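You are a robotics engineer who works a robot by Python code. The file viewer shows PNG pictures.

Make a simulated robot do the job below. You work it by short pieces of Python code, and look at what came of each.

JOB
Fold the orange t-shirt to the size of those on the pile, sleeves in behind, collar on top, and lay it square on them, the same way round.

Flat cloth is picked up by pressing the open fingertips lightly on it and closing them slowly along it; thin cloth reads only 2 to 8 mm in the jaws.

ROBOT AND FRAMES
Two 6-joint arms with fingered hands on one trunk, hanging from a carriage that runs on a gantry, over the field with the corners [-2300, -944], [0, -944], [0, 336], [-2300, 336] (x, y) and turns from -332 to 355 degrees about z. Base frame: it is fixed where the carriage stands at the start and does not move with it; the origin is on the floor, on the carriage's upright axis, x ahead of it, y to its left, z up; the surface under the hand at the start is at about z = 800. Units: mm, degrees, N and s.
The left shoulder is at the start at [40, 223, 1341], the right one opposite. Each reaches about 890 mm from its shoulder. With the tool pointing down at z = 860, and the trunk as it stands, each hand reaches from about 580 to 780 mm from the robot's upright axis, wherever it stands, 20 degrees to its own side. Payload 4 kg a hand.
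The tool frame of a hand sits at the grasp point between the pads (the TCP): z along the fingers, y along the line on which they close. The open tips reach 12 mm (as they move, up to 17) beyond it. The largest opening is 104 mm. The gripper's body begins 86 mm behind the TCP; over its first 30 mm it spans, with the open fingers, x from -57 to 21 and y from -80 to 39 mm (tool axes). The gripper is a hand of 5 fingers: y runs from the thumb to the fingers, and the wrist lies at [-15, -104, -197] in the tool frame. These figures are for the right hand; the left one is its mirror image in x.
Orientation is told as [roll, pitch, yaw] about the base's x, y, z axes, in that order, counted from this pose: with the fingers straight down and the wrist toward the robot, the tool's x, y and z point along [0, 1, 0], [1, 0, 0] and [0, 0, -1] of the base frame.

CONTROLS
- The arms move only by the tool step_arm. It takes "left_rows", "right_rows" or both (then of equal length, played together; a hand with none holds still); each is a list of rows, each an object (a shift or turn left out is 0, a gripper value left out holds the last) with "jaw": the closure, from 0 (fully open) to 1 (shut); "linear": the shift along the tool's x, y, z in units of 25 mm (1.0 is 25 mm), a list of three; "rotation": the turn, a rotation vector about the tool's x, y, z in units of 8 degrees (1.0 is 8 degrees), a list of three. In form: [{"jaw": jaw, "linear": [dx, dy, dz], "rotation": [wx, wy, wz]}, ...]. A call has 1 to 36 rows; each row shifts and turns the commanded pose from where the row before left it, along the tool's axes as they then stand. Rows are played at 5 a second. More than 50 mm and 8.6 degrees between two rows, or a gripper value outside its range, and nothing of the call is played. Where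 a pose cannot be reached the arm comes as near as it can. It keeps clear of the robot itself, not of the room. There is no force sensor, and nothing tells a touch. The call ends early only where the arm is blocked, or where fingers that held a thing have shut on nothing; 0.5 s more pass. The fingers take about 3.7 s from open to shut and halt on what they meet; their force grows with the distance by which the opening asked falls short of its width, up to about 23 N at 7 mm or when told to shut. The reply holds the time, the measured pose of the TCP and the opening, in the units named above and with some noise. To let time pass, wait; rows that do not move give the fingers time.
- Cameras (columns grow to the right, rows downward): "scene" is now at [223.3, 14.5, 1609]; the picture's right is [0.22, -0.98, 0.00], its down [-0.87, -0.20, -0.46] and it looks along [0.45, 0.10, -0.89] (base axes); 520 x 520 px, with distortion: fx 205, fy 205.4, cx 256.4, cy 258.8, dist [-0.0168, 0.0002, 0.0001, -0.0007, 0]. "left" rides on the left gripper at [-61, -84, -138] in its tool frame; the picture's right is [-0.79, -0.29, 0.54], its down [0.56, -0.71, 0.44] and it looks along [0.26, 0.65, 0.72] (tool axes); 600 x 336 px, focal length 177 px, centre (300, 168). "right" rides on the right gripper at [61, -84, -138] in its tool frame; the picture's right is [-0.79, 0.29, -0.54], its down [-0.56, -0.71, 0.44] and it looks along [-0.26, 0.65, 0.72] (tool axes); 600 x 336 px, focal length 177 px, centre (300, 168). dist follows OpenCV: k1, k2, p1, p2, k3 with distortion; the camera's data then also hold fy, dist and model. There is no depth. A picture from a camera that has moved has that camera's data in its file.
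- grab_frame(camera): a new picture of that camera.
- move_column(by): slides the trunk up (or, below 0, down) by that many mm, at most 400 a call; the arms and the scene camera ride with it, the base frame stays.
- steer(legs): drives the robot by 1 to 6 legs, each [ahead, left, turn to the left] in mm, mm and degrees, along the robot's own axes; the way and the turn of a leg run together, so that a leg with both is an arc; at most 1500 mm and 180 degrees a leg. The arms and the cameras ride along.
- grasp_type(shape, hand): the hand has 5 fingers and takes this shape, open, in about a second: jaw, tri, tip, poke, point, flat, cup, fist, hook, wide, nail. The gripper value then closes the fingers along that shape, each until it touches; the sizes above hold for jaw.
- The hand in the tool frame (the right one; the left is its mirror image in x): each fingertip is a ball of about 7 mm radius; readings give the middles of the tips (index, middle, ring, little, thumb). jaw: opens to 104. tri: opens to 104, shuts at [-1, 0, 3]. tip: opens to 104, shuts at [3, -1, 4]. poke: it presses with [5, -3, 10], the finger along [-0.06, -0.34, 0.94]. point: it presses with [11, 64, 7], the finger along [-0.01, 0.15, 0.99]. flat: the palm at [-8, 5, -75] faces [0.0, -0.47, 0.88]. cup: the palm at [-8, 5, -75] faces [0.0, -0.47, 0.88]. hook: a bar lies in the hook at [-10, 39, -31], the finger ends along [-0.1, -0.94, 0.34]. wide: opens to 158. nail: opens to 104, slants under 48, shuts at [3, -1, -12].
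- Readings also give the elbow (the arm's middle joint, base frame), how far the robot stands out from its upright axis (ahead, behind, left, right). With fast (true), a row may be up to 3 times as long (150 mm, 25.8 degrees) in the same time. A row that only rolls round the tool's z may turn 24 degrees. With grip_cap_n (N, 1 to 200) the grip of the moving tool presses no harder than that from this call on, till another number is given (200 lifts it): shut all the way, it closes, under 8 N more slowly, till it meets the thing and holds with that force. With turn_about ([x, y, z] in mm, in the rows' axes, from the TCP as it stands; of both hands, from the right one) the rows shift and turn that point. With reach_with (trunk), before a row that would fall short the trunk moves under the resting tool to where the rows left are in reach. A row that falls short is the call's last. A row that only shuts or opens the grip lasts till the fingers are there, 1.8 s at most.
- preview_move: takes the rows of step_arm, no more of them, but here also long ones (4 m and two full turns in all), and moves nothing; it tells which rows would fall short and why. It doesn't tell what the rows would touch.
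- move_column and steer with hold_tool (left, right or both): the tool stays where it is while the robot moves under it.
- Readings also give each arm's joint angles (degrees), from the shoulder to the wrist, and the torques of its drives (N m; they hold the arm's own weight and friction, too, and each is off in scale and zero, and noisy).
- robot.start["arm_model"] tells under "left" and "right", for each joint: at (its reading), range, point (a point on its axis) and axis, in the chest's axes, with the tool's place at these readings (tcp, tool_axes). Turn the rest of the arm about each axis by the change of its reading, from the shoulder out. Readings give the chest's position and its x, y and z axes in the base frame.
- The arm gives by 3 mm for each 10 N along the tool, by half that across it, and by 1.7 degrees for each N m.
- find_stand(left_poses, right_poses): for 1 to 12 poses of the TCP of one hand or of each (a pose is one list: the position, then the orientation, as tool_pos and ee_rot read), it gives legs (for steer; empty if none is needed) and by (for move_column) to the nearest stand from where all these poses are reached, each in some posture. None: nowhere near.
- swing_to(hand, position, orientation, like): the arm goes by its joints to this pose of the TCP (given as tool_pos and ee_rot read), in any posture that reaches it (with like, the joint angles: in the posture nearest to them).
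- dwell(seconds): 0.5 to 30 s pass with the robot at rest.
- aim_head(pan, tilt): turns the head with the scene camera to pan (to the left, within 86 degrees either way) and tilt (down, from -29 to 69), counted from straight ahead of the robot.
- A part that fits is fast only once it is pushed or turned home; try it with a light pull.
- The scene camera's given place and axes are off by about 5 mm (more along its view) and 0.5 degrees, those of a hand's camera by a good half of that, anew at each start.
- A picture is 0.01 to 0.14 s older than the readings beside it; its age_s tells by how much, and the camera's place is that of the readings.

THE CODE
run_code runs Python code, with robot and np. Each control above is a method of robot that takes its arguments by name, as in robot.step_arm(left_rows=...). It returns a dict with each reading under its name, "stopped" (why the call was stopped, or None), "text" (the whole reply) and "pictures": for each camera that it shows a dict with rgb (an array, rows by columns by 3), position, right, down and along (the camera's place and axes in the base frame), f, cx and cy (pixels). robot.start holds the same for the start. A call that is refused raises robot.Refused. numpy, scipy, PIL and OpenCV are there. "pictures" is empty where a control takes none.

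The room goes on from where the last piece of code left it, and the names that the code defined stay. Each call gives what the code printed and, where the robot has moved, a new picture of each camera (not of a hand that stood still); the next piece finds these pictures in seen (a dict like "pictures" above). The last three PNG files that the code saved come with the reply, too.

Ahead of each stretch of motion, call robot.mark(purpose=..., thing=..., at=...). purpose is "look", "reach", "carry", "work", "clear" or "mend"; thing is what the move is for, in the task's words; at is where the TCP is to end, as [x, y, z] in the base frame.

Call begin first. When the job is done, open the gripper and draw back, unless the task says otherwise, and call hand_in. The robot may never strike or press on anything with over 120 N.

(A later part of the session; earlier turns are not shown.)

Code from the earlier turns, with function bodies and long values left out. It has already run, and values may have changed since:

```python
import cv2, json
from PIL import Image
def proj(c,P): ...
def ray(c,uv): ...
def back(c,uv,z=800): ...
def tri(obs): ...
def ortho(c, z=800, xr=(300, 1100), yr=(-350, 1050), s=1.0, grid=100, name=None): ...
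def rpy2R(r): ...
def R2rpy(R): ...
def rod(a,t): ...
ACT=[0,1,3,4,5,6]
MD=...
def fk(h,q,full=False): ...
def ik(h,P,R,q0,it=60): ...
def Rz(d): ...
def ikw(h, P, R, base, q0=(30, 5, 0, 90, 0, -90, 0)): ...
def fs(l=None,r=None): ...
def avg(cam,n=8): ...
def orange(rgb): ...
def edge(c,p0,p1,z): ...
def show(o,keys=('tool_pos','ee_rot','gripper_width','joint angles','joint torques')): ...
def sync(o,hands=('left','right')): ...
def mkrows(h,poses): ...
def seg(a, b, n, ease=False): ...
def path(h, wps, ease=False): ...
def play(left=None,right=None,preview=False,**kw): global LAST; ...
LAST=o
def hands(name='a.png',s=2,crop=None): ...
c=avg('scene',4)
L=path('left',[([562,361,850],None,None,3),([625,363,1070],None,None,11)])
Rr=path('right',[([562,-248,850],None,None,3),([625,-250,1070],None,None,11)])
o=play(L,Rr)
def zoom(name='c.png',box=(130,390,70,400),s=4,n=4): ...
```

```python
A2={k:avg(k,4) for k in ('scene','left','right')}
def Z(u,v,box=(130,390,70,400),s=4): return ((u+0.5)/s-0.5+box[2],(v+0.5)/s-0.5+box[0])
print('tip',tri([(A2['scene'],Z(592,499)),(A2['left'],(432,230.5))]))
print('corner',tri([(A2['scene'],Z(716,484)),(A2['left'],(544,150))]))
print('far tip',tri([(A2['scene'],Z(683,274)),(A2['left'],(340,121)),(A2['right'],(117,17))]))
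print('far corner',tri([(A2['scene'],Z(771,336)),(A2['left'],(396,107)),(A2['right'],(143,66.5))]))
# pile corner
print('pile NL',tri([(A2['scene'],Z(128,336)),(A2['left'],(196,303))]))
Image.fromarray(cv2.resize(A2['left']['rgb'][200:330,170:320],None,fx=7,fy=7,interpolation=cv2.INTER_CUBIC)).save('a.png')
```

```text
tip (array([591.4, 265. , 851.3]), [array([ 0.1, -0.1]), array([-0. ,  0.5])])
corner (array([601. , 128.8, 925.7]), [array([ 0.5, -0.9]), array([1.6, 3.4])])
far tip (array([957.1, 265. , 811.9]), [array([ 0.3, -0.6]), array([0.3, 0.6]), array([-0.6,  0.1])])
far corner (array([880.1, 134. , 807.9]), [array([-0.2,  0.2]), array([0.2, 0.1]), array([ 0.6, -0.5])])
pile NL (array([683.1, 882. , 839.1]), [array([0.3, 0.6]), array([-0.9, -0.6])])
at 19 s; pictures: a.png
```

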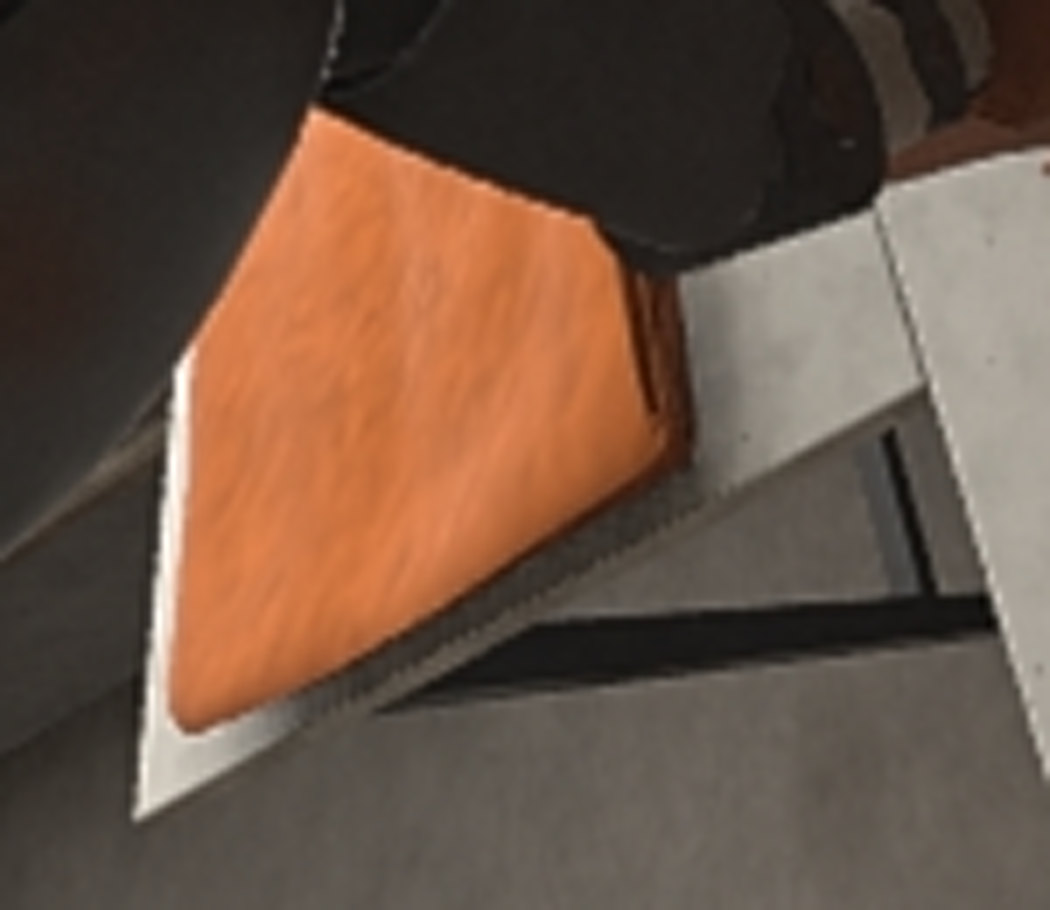

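```python
for z in (810,900,970): print(z,back(A2['scene'],Z(1100,546),z),back(A2['scene'],Z(1157,516),z),back(A2['scene'],Z(900,508),z),back(A2['scene'],Z(716,455),z))
for z in (810,900,970): print(z,back(A2['right'],(285,240),z),back(A2['right'],(247,222),z),back(A2['right'],(100,160),z),back(A2['right'],(0,110),z),back(A2['right'],(271,175),z))
def enh(im,g=0.7): return (255*(im/255.)**g).astype(np.uint8)
Image.fromarray(enh(cv2.resize(A2['right']['rgb'][0:280,0:340],None,fx=4,fy=4,interpolation=cv2.INTER_CUBIC))).save('a.png')
Image.fromarray(enh(cv2.resize(A2['scene']['rgb'][190:290,160:380],None,fx=6,fy=6,interpolation=cv2.INTER_CUBIC))).save('b.png')
```

```text
810 [ 677.4 -273.9  810. ] [ 728.6 -334.8  810. ] [675.4 -56.  810. ] [696.8 158.5 810. ]
900 [ 626.2 -241.5  900. ] [ 671.7 -295.4  900. ] [624.5 -48.1 900. ] [643.5 142.3 900. ]
970 [ 586.4 -216.2  970. ] [ 627.4 -264.8  970. ] [584.9 -41.9 970. ] [602.  129.6 970. ]
810 [ 682.9 -364.   810. ] [ 676.9 -263.3  810. ] [648.9  11.7 810. ] [645.7 148.4 810. ] [ 817.  -260.7  810. ]
900 [ 650.8 -324.7  900. ] [ 646.2 -246.8  900. ] [624.5 -34.2 900. ] [622.   71.6 900. ] [ 754.5 -244.8  900. ]
970 [ 625.9 -294.1  970. ] [ 622.3 -234.   970. ] [605.6 -69.9 970. ] [603.6  11.8 970. ] [ 705.9 -232.4  970. ]
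at 19 s; pictures: a.png, b.png
```

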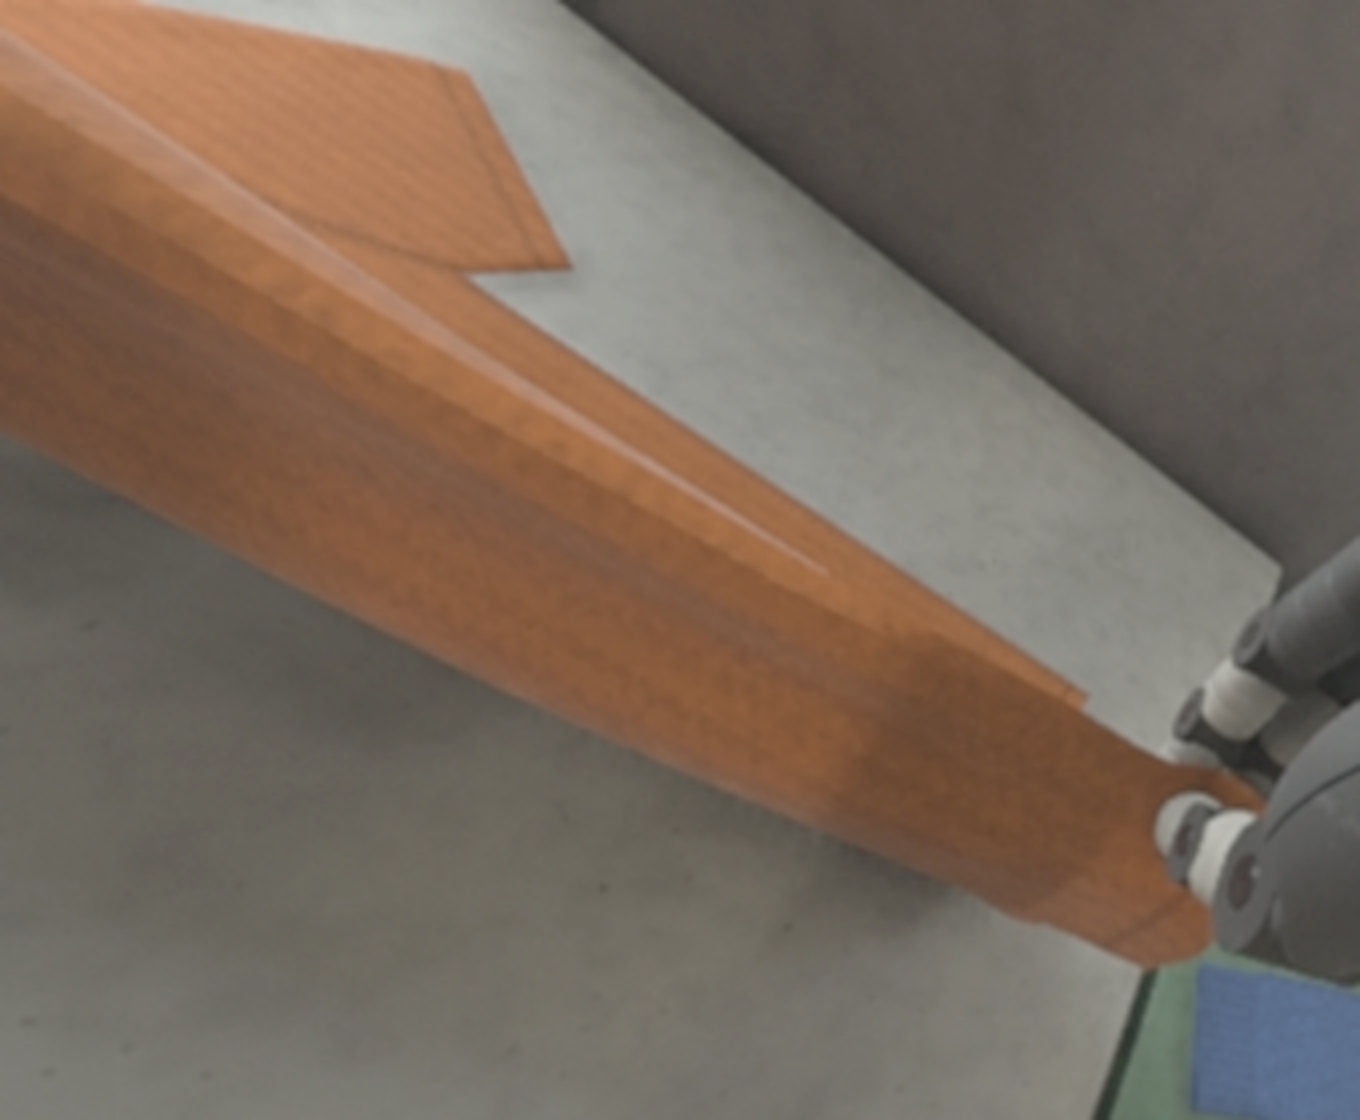

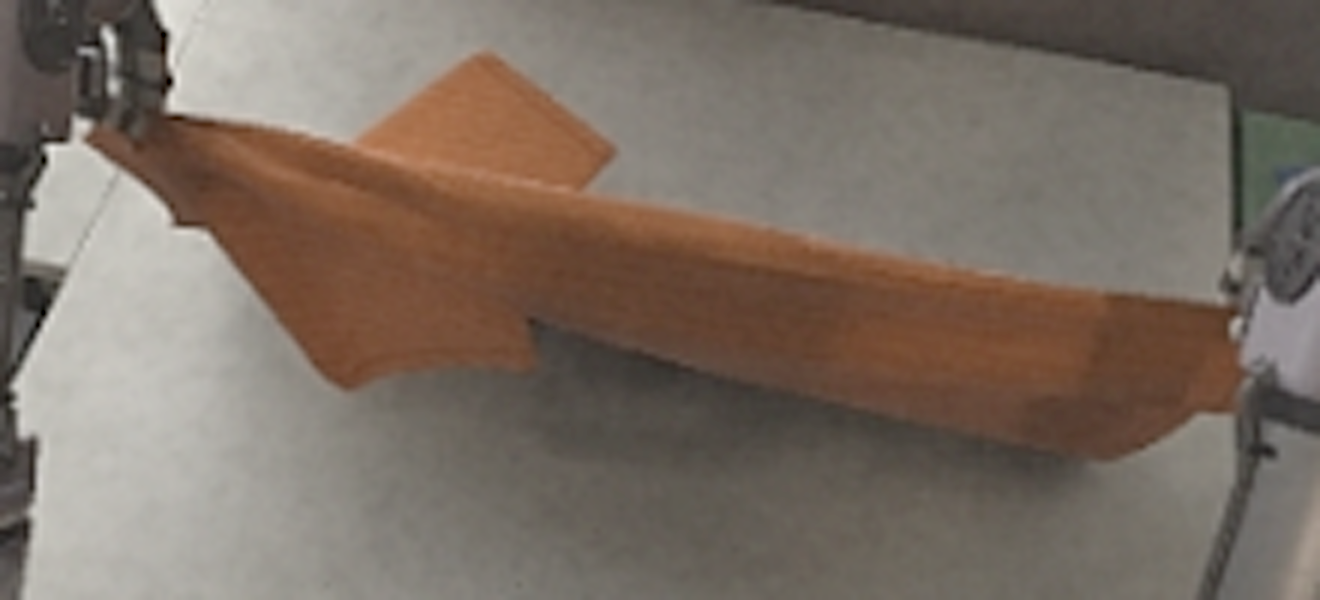

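```python
robot.mark(purpose='work',thing='orange t-shirt, lay the near side and sleeve under',at=[395,363,824])
def both(wps,yl,yr,**kw):
    L=path('left',[([x,yl,z],r,j,n) for x,z,r,j,n in wps],**kw); R_=path('right',[([x,yr,z],r,j,n) for x,z,r,j,n in wps],**kw); return L,R_
L,Rr=both([(660,1050,[0,-4,0],None,2),(665,1030,[0,-8,0],None,2),(610,1003,[0,-14,0],None,3),(520,925,[0,-25,0],None,6)],364,-251)
print(play(L,Rr,preview=True)[:60])
o=play(L,Rr); show(o)
hands(); zoom();
```

```text
every row is in reach
left fingertips at the last pose, as n
t 21.8 stopped None base [2.9, -1.5, -0.2] chest [-0.3, 0.1, 1340.5]
  left [518.6, 364.2, 925.3] [0.2, -24.8, -0.1] 8.2 [-7.4, 20.7, 0.0, 110.0, 11.2, -40.1, 10.7] [8.5, 5.67, 0.54, 8.23, -1.05, 1.4, -0.16] | cmd [520. 364. 925.]
  right [519.4, -251.9, 925.6] [0.2, -24.8, 0.1] 8.6 [-5.0, -4.0, 0.0, 113.2, -1.8, -46.4, -2.4] [7.87, 0.37, 0.2, 7.28, -1.07, 0.97, 0.03] | cmd [ 520. -251.  925.]
at 23 s; pictures: scene, right, left, a.png, c.png
```

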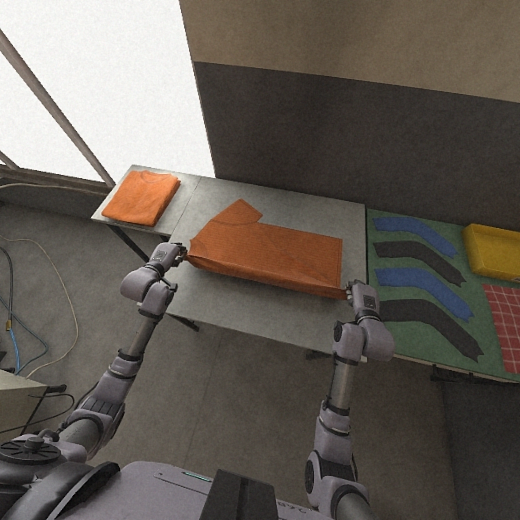

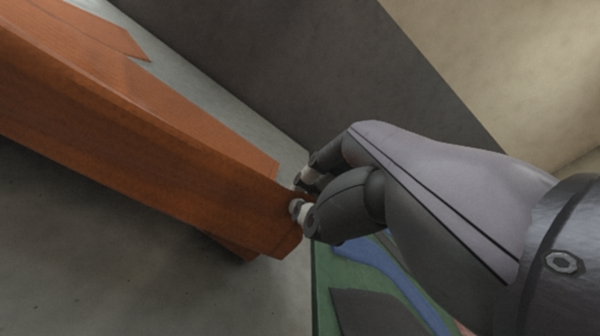

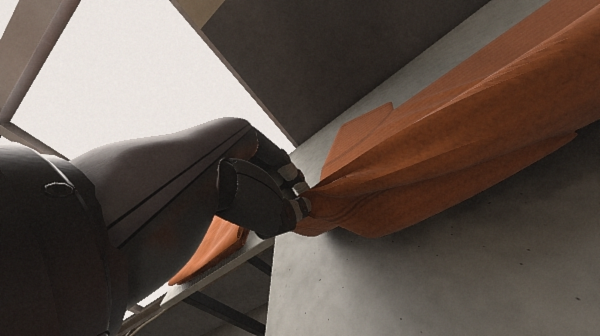

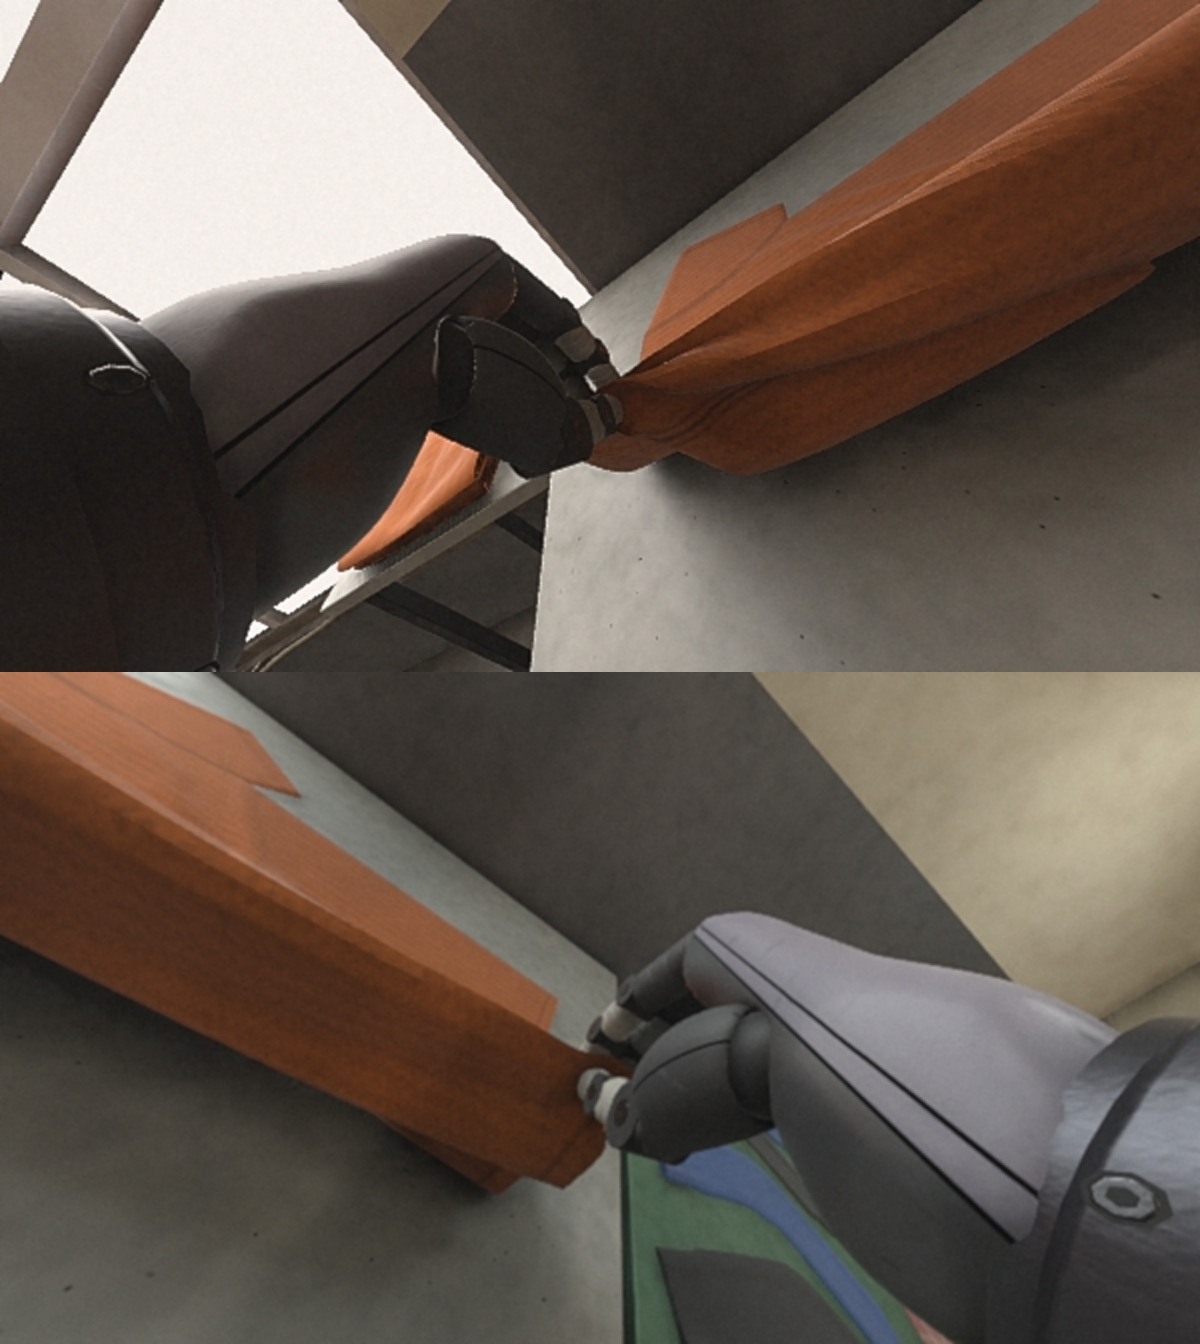

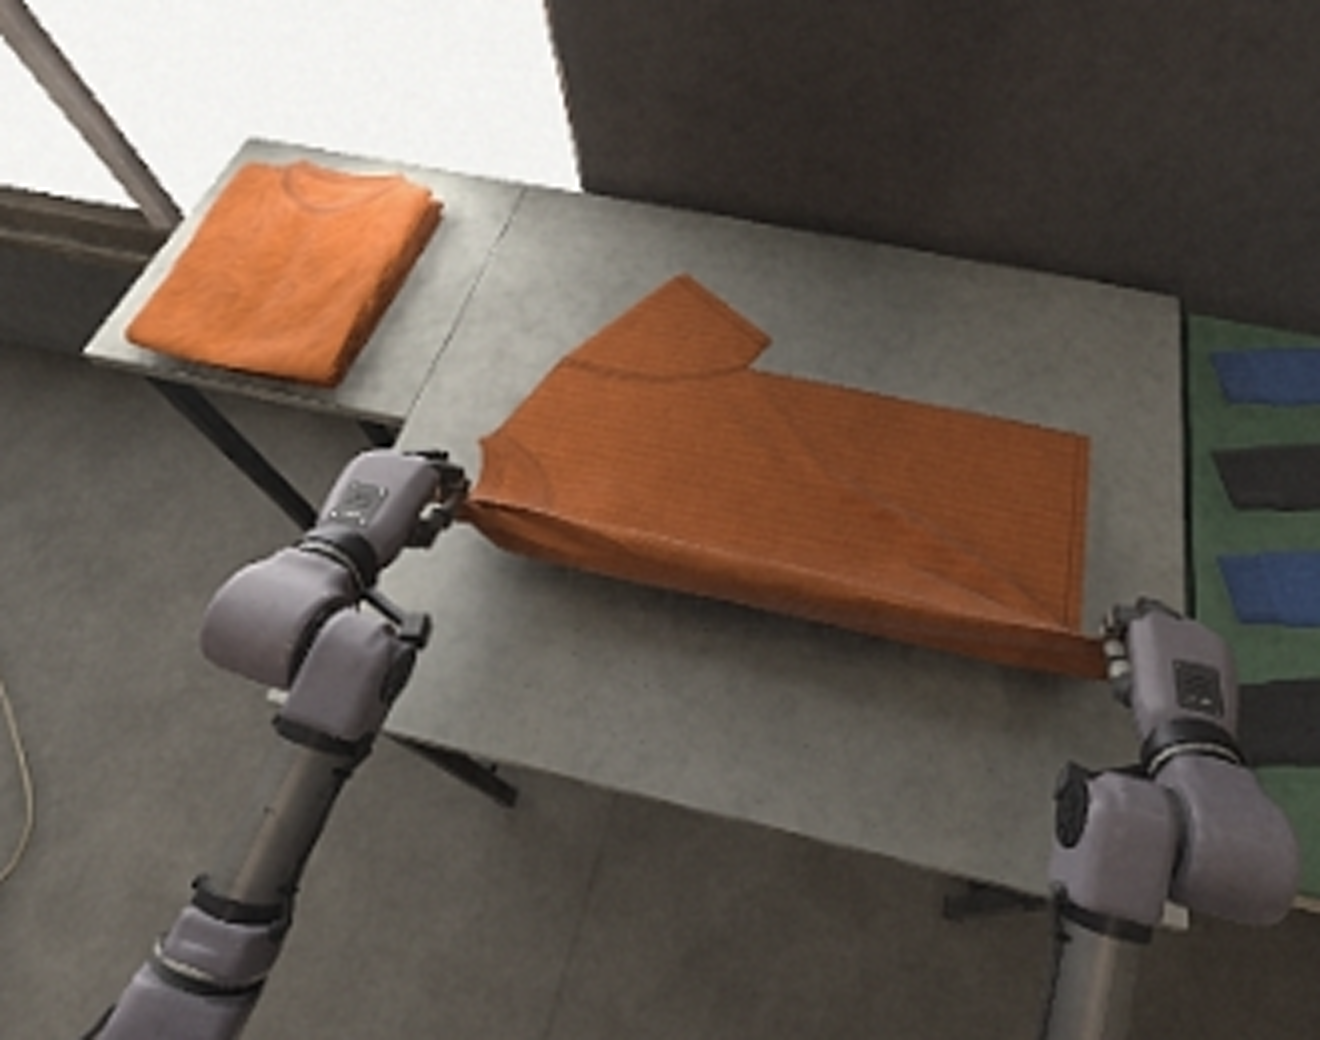

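```python
L,Rr=both([(505,897,None,None,2),(465,868,None,None,3),(420,832,None,None,4),(395,822,None,None,3)],364,-251)
print(play(L,Rr,preview=True)[:60])
o=play(L,Rr); show(o)
hands(); c=avg('scene',4); ortho(c,z=808,xr=(300,1000),yr=(-350,550),s=1.4,grid=50,name='b.png');
```

```text
every row is in reach
left fingertips at the last pose, as n
t 25.7 stopped None base [2.9, -1.5, -0.2] chest [-0.1, -0.0, 1340.5]
  left [394.9, 364.3, 822.5] [0.1, -24.8, -0.1] 8.2 [-28.0, 19.4, 0.0, 105.3, 0.2, -15.5, 19.0] [2.2, 5.54, 0.71, 7.56, -0.91, 1.26, -0.01] | cmd [395. 364. 822.]
  right [394.7, -251.8, 822.3] [0.2, -24.7, 0.1] 8.6 [-26.4, -3.9, 0.0, 111.3, 0.4, -23.2, -4.1] [2.02, 0.21, 0.18, 7.2, -0.99, 0.89, 0.04] | cmd [ 395. -251.  822.]
at 26 s; pictures: scene, right, left, a.png, b.png
```

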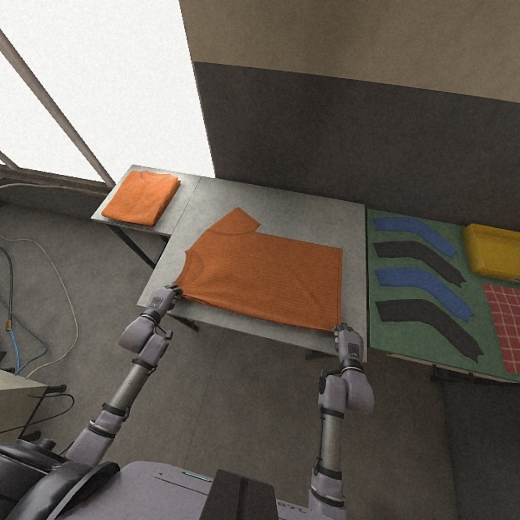

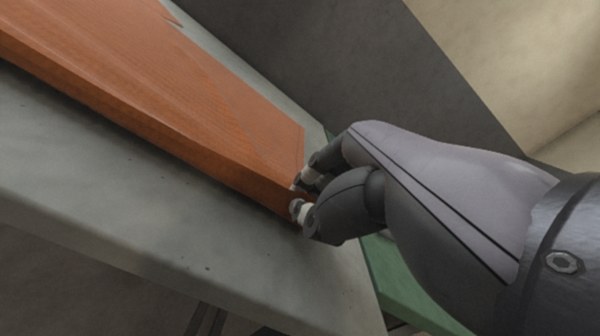

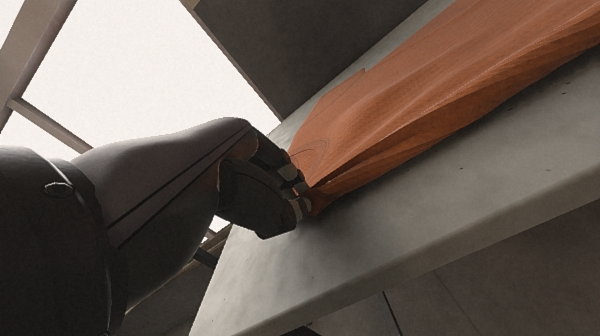

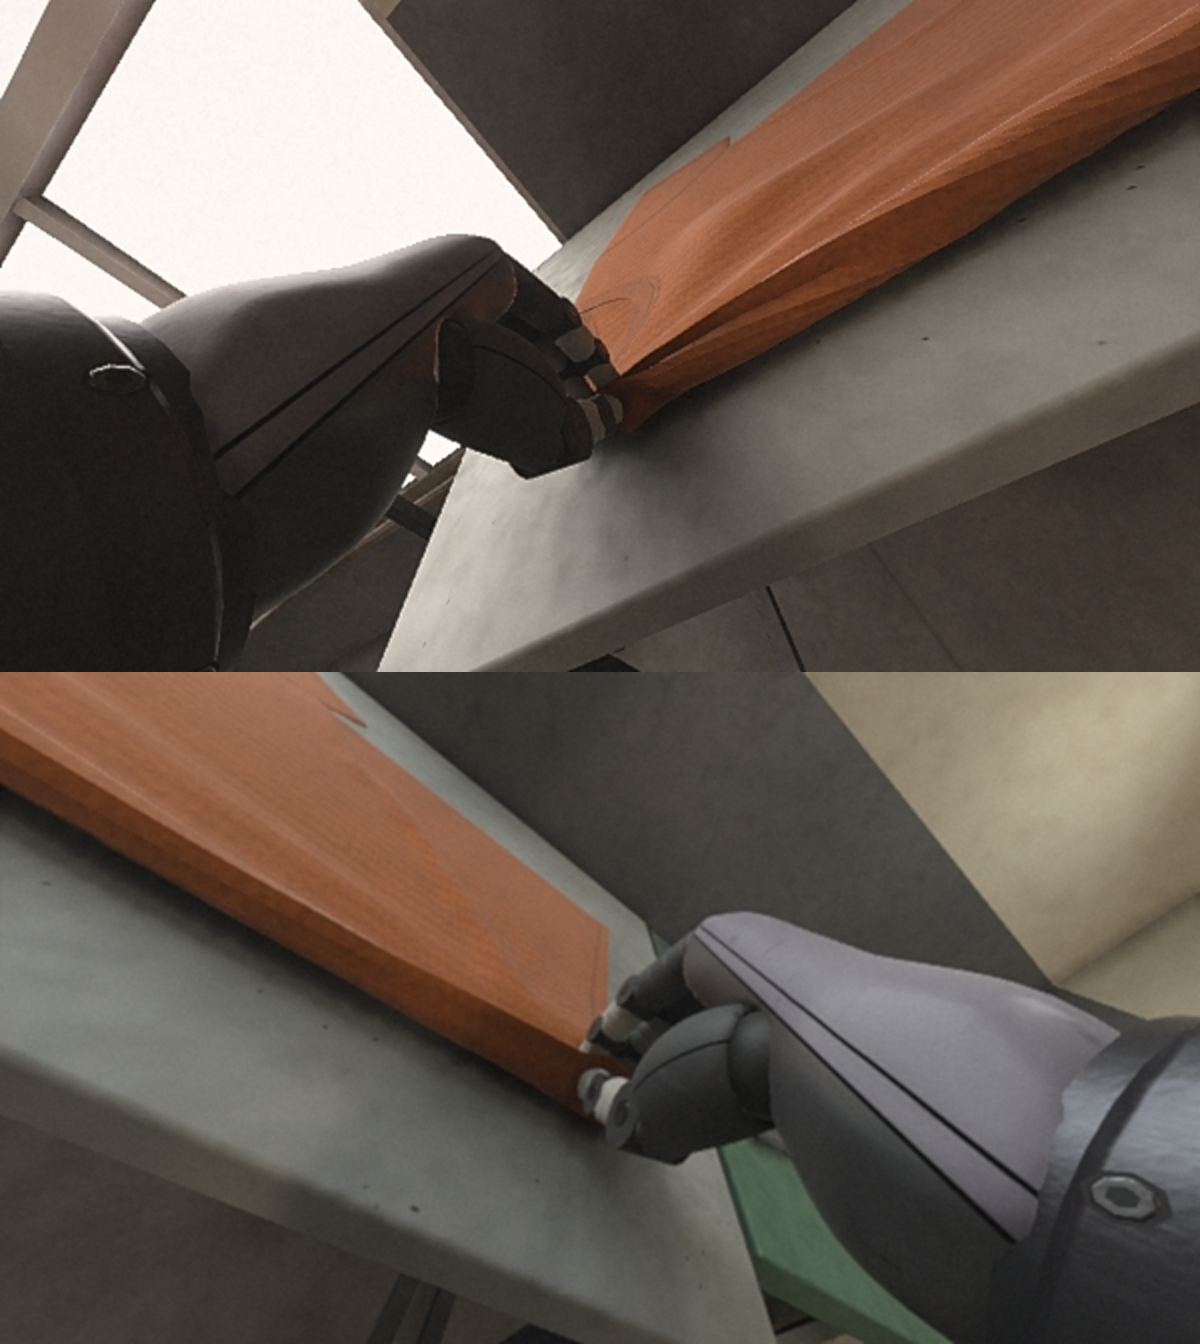

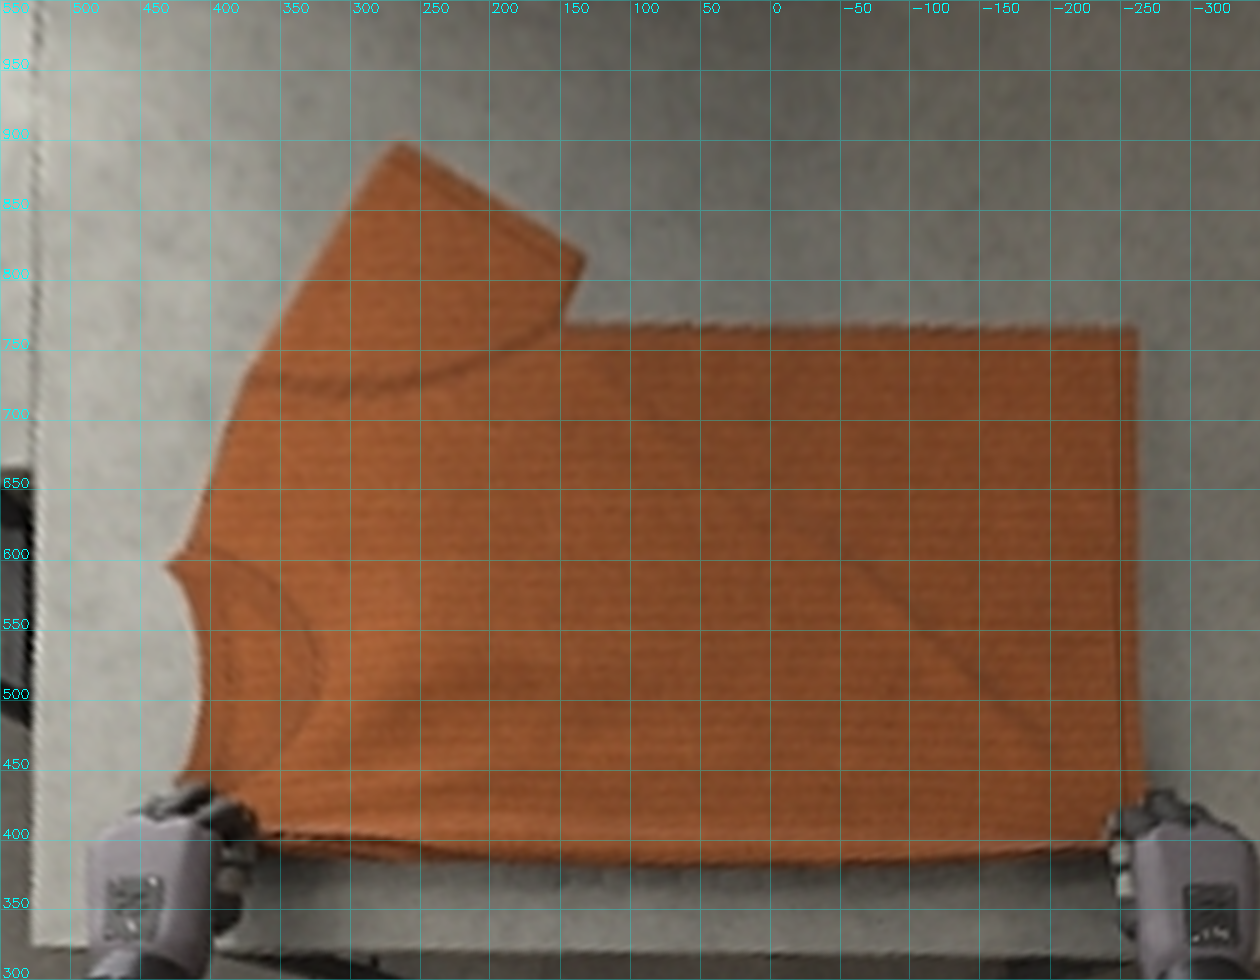

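```python
A3={k:avg(k,8) for k in ('scene','left','right')}
def stretch(im,lo=1,hi=99.5):
    f=im.astype(float); a,b=np.percentile(f,[lo,hi]); return (np.clip((f-a)/(b-a),0,1)*255).astype(np.uint8)
Image.fromarray(stretch(cv2.resize(A3['left']['rgb'][0:230,270:600],None,fx=4,fy=4,interpolation=cv2.INTER_CUBIC))).save('a.png')
g=ortho(A3['scene'],z=808,xr=(350,800),yr=(-300,450),s=1.7,grid=0)[...,0]
Image.fromarray(np.clip((g.astype(float)-110)*4,0,255).astype(np.uint8)).save('b.png')
Image.fromarray(stretch(cv2.resize(A3['right']['rgb'][0:240,0:330],None,fx=4,fy=4,interpolation=cv2.INTER_CUBIC))).save('c.png')
```

```text
at 26 s; pictures: a.png, b.png, c.png
```

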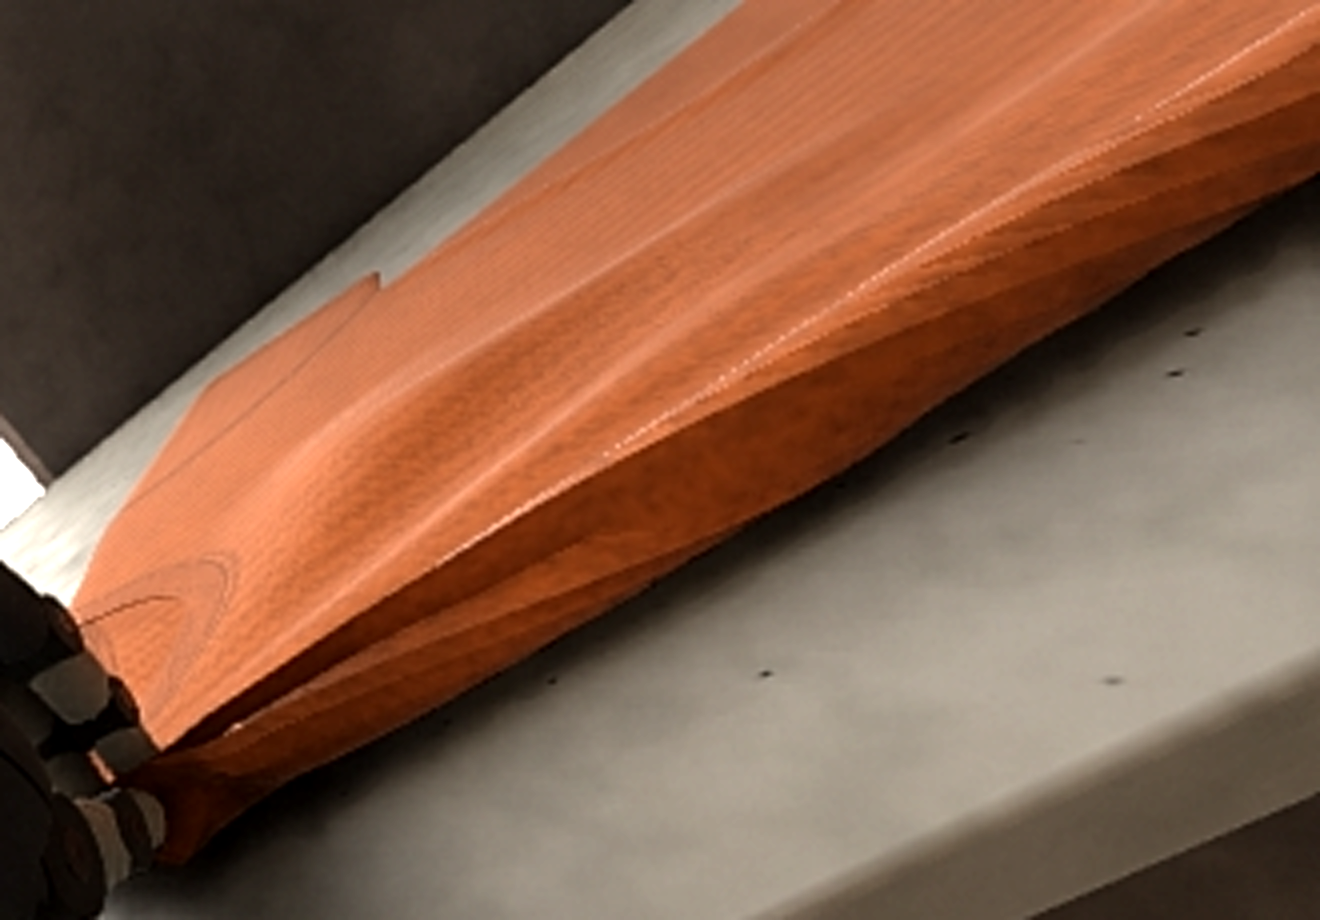

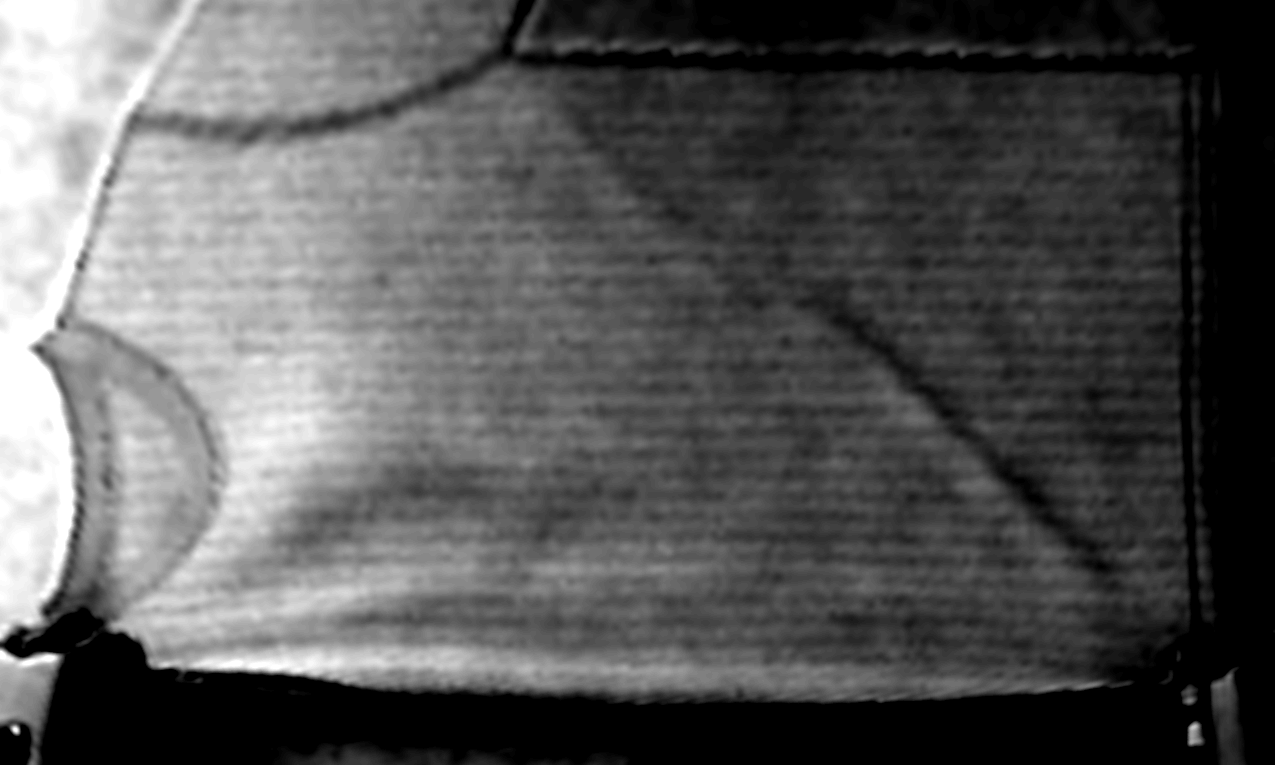

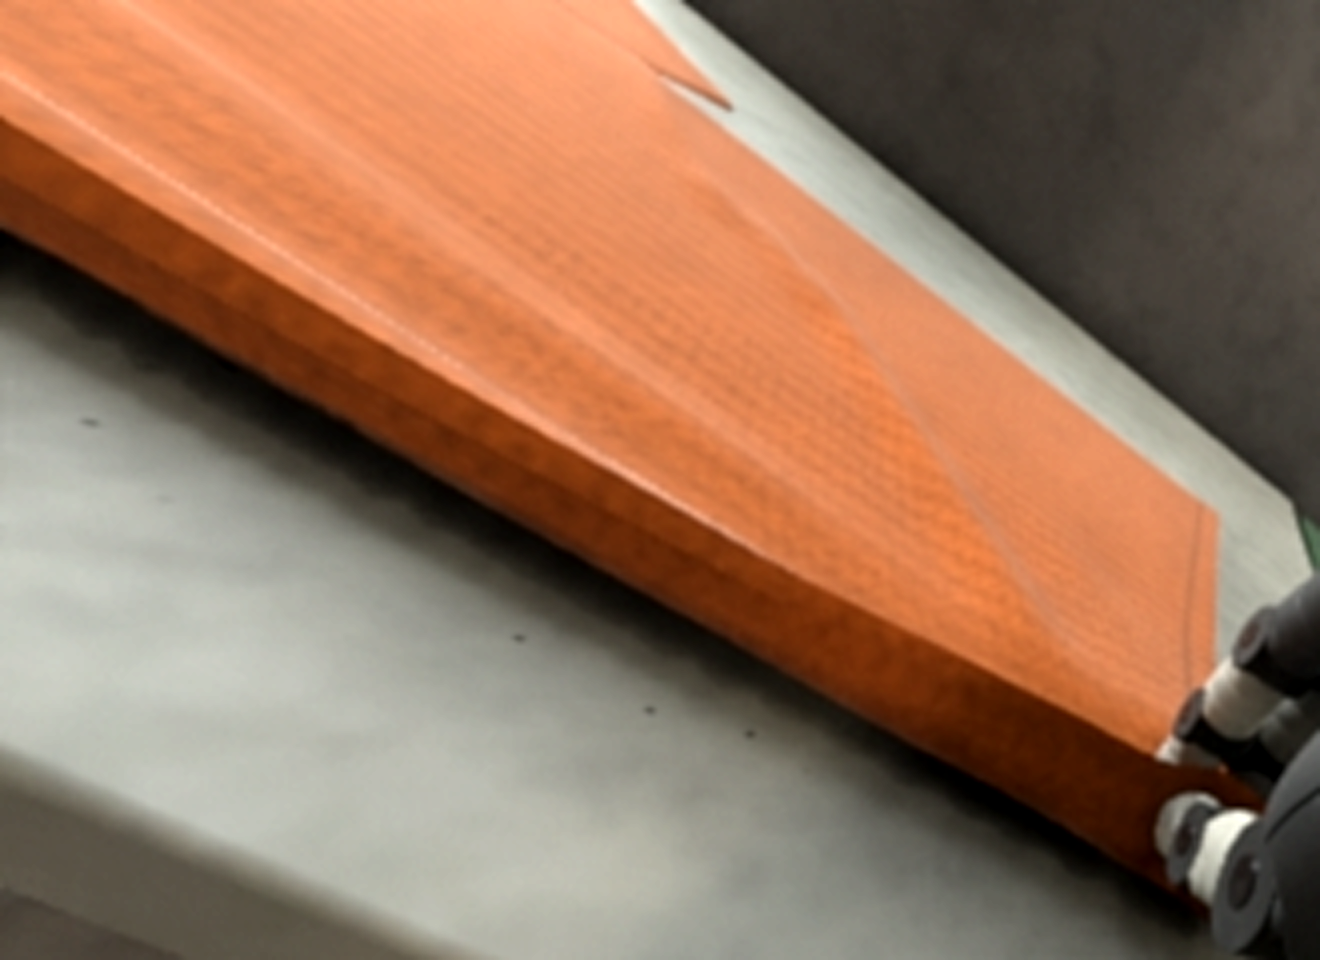

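```python
def margin(h,q):
    m=MD[h]['rng']; return min(min(q[j]-m[j,0],m[j,1]-q[j]) for j in ACT)
def test(pts,base):
    w=99;bad=0
    for h,p,r in pts:
        q,e,el=ikw(h,p,r if np.ndim(r)==2 else rpy2R(r),base,(20,10,0,100,5,-70,0))
        if e>1: bad=max(bad,e)
        w=min(w,margin(h,q))
    return round(bad,1),round(w,1)
for tilt in (0,-10):
  pts=[(h,[x,y,z],[0,p,0]) for h,y in (('left',366),('right',-238)) for x,z,p in ((662,811,0),(380,1052,tilt),(470,1005,0))]
  for bx in (0,-20,-40,-60):
    print(tilt,bx,[(by,zc,test(pts,(bx,by,0,zc))) for by in (0,64) for zc in (1300,1340,1370)])
```

```text
0 0 [(0, 1300, (np.float64(50.3), np.float64(0.0))), (0, 1340, (np.float64(50.0), np.float64(0.0))), (0, 1370, (np.float64(21.2), np.float64(2.1))), (64, 1300, (np.float64(40.5), np.float64(0.0))), (64, 1340, (np.float64(20.8), np.float64(0.0))), (64, 1370, (np.float64(1.4), np.float64(0.0)))]
0 -20 [(0, 1300, (np.float64(41.5), np.float64(0.0))), (0, 1340, (np.float64(16.1), np.float64(2.3))), (0, 1370, (np.float64(6.8), np.float64(0.0))), (64, 1300, (np.float64(11.8), np.float64(0.0))), (64, 1340, (0, np.float64(0.7))), (64, 1370, (0, np.float64(3.3)))]
0 -40 [(0, 1300, (np.float64(16.7), np.float64(0.0))), (0, 1340, (np.float64(63.9), np.float64(5.4))), (0, 1370, (np.float64(25.3), np.float64(4.6))), (64, 1300, (np.float64(2.5), np.float64(0.0))), (64, 1340, (0, np.float64(4.5))), (64, 1370, (np.float64(14.0), np.float64(7.0)))]
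0 -60 [(0, 1300, (np.float64(8.3), np.float64(0.0))), (0, 1340, (np.float64(26.7), np.float64(6.1))), (0, 1370, (np.float64(41.4), np.float64(11.6))), (64, 1300, (0, np.float64(0.1))), (64, 1340, (np.float64(15.4), np.float64(8.3))), (64, 1370, (np.float64(30.5), np.float64(10.8)))]
-10 0 [(0, 1300, (np.float64(57.9), np.float64(0.0))), (0, 1340, (np.float64(66.4), np.float64(0.0))), (0, 1370, (np.float64(60.9), np.float64(0.0))), (64, 1300, (np.float64(79.2), np.float64(0.0))), (64, 1340, (np.float64(47.7), np.float64(0.0))), (64, 1370, (np.float64(20.7), np.float64(0.0)))]
-10 -20 [(0, 1300, (np.float64(41.8), np.float64(0.0))), (0, 1340, (np.float64(60.2), np.float64(0.0))), (0, 1370, (np.float64(15.1), np.float64(0.0))), (64, 1300, (np.float64(46.5), np.float64(0.0))), (64, 1340, (np.float64(20.6), np.float64(0.0))), (64, 1370, (0, np.float64(0.5)))]
-10 -40 [(0, 1300, (np.float64(41.6), np.float64(0.0))), (0, 1340, (np.float64(63.9), np.float64(2.3))), (0, 1370, (np.float64(25.3), np.float64(4.6))), (64, 1300, (np.float64(17.9), np.float64(0.0))), (64, 1340, (0, np.float64(0.7))), (64, 1370, (np.float64(14.0), np.float64(3.7)))]
-10 -60 [(0, 1300, (np.float64(8.3), np.float64(3.4))), (0, 1340, (np.float64(26.7), np.float64(5.8))), (0, 1370, (np.float64(41.4), np.float64(8.1))), (64, 1300, (0, np.float64(1.3))), (64, 1340, (np.float64(15.4), np.float64(4.3))), (64, 1370, (np.float64(30.5), np.float64(7.1)))]
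at 26 s; pictures: none, as the robot has not moved
```

```python
robot.mark(purpose='clear',thing='orange t-shirt, near fold',at=[400,364,890])
L,Rr=both([(392,826,None,0.70,6),(378,858,None,0.55,3),(420,900,[0,-12,0],0.45,3)],364,-251)
o=play(L,Rr); show(o)
BASE=[0.,0.,0.]
def drive(legs,**kw):
    global LAST
    o=robot.steer(legs=legs,**kw); LAST=o; sync(o); return o
robot.mark(purpose='reach',thing='orange t-shirt, far fold line',at=[660,366,835])
o=drive([[-30,64,0]]); show(o)
c=avg('scene',4); ortho(c,z=808,xr=(300,1000),yr=(-350,550),s=1.4,grid=50,name='b.png');hands()
```

```text
t 29.8 stopped None base [3.0, -1.5, -0.2] chest [-0.4, -0.0, 1340.5]
  left [419.1, 364.0, 900.3] [0.0, -12.0, 0.1] 54.8 [-20.9, 27.4, 0.0, 121.4, 11.8, -50.0, 18.3] [5.54, 6.8, 0.93, 7.74, -0.85, 1.1, -0.12] | cmd [420. 364. 900.]
  right [420.0, -251.5, 900.4] [0.0, -11.9, 0.1] 55.4 [-15.3, -5.5, 0.0, 124.6, -2.6, -60.3, -3.7] [4.62, -0.63, 0.16, 6.99, -0.88, 0.84, 0.01] | cmd [ 420. -251.  900.]
t 31.1 stopped None base [-30.1, 67.7, 0.2] chest [-30.2, 65.2, 1340.5]
  left [389.1, 430.0, 899.8] [0.0, -12.0, 0.1] 57.1 [-20.9, 27.5, 0.0, 121.2, 11.9, -49.9, 18.4] [5.17, 6.49, 0.76, 8.06, -0.83, 1.22, -0.06] | cmd [389.1 430.  899.8]
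  right [389.4, -186.6, 900.2] [0.2, -11.9, 0.1] 56.1 [-15.5, -5.2, 0.0, 124.7, -2.3, -60.3, -3.5] [4.57, -1.06, 0.2, 7.21, -0.91, 0.89, 0.01] | cmd [ 389.4 -186.6  900.2]
at 31 s; pictures: scene, right, left, b.png, a.png
```

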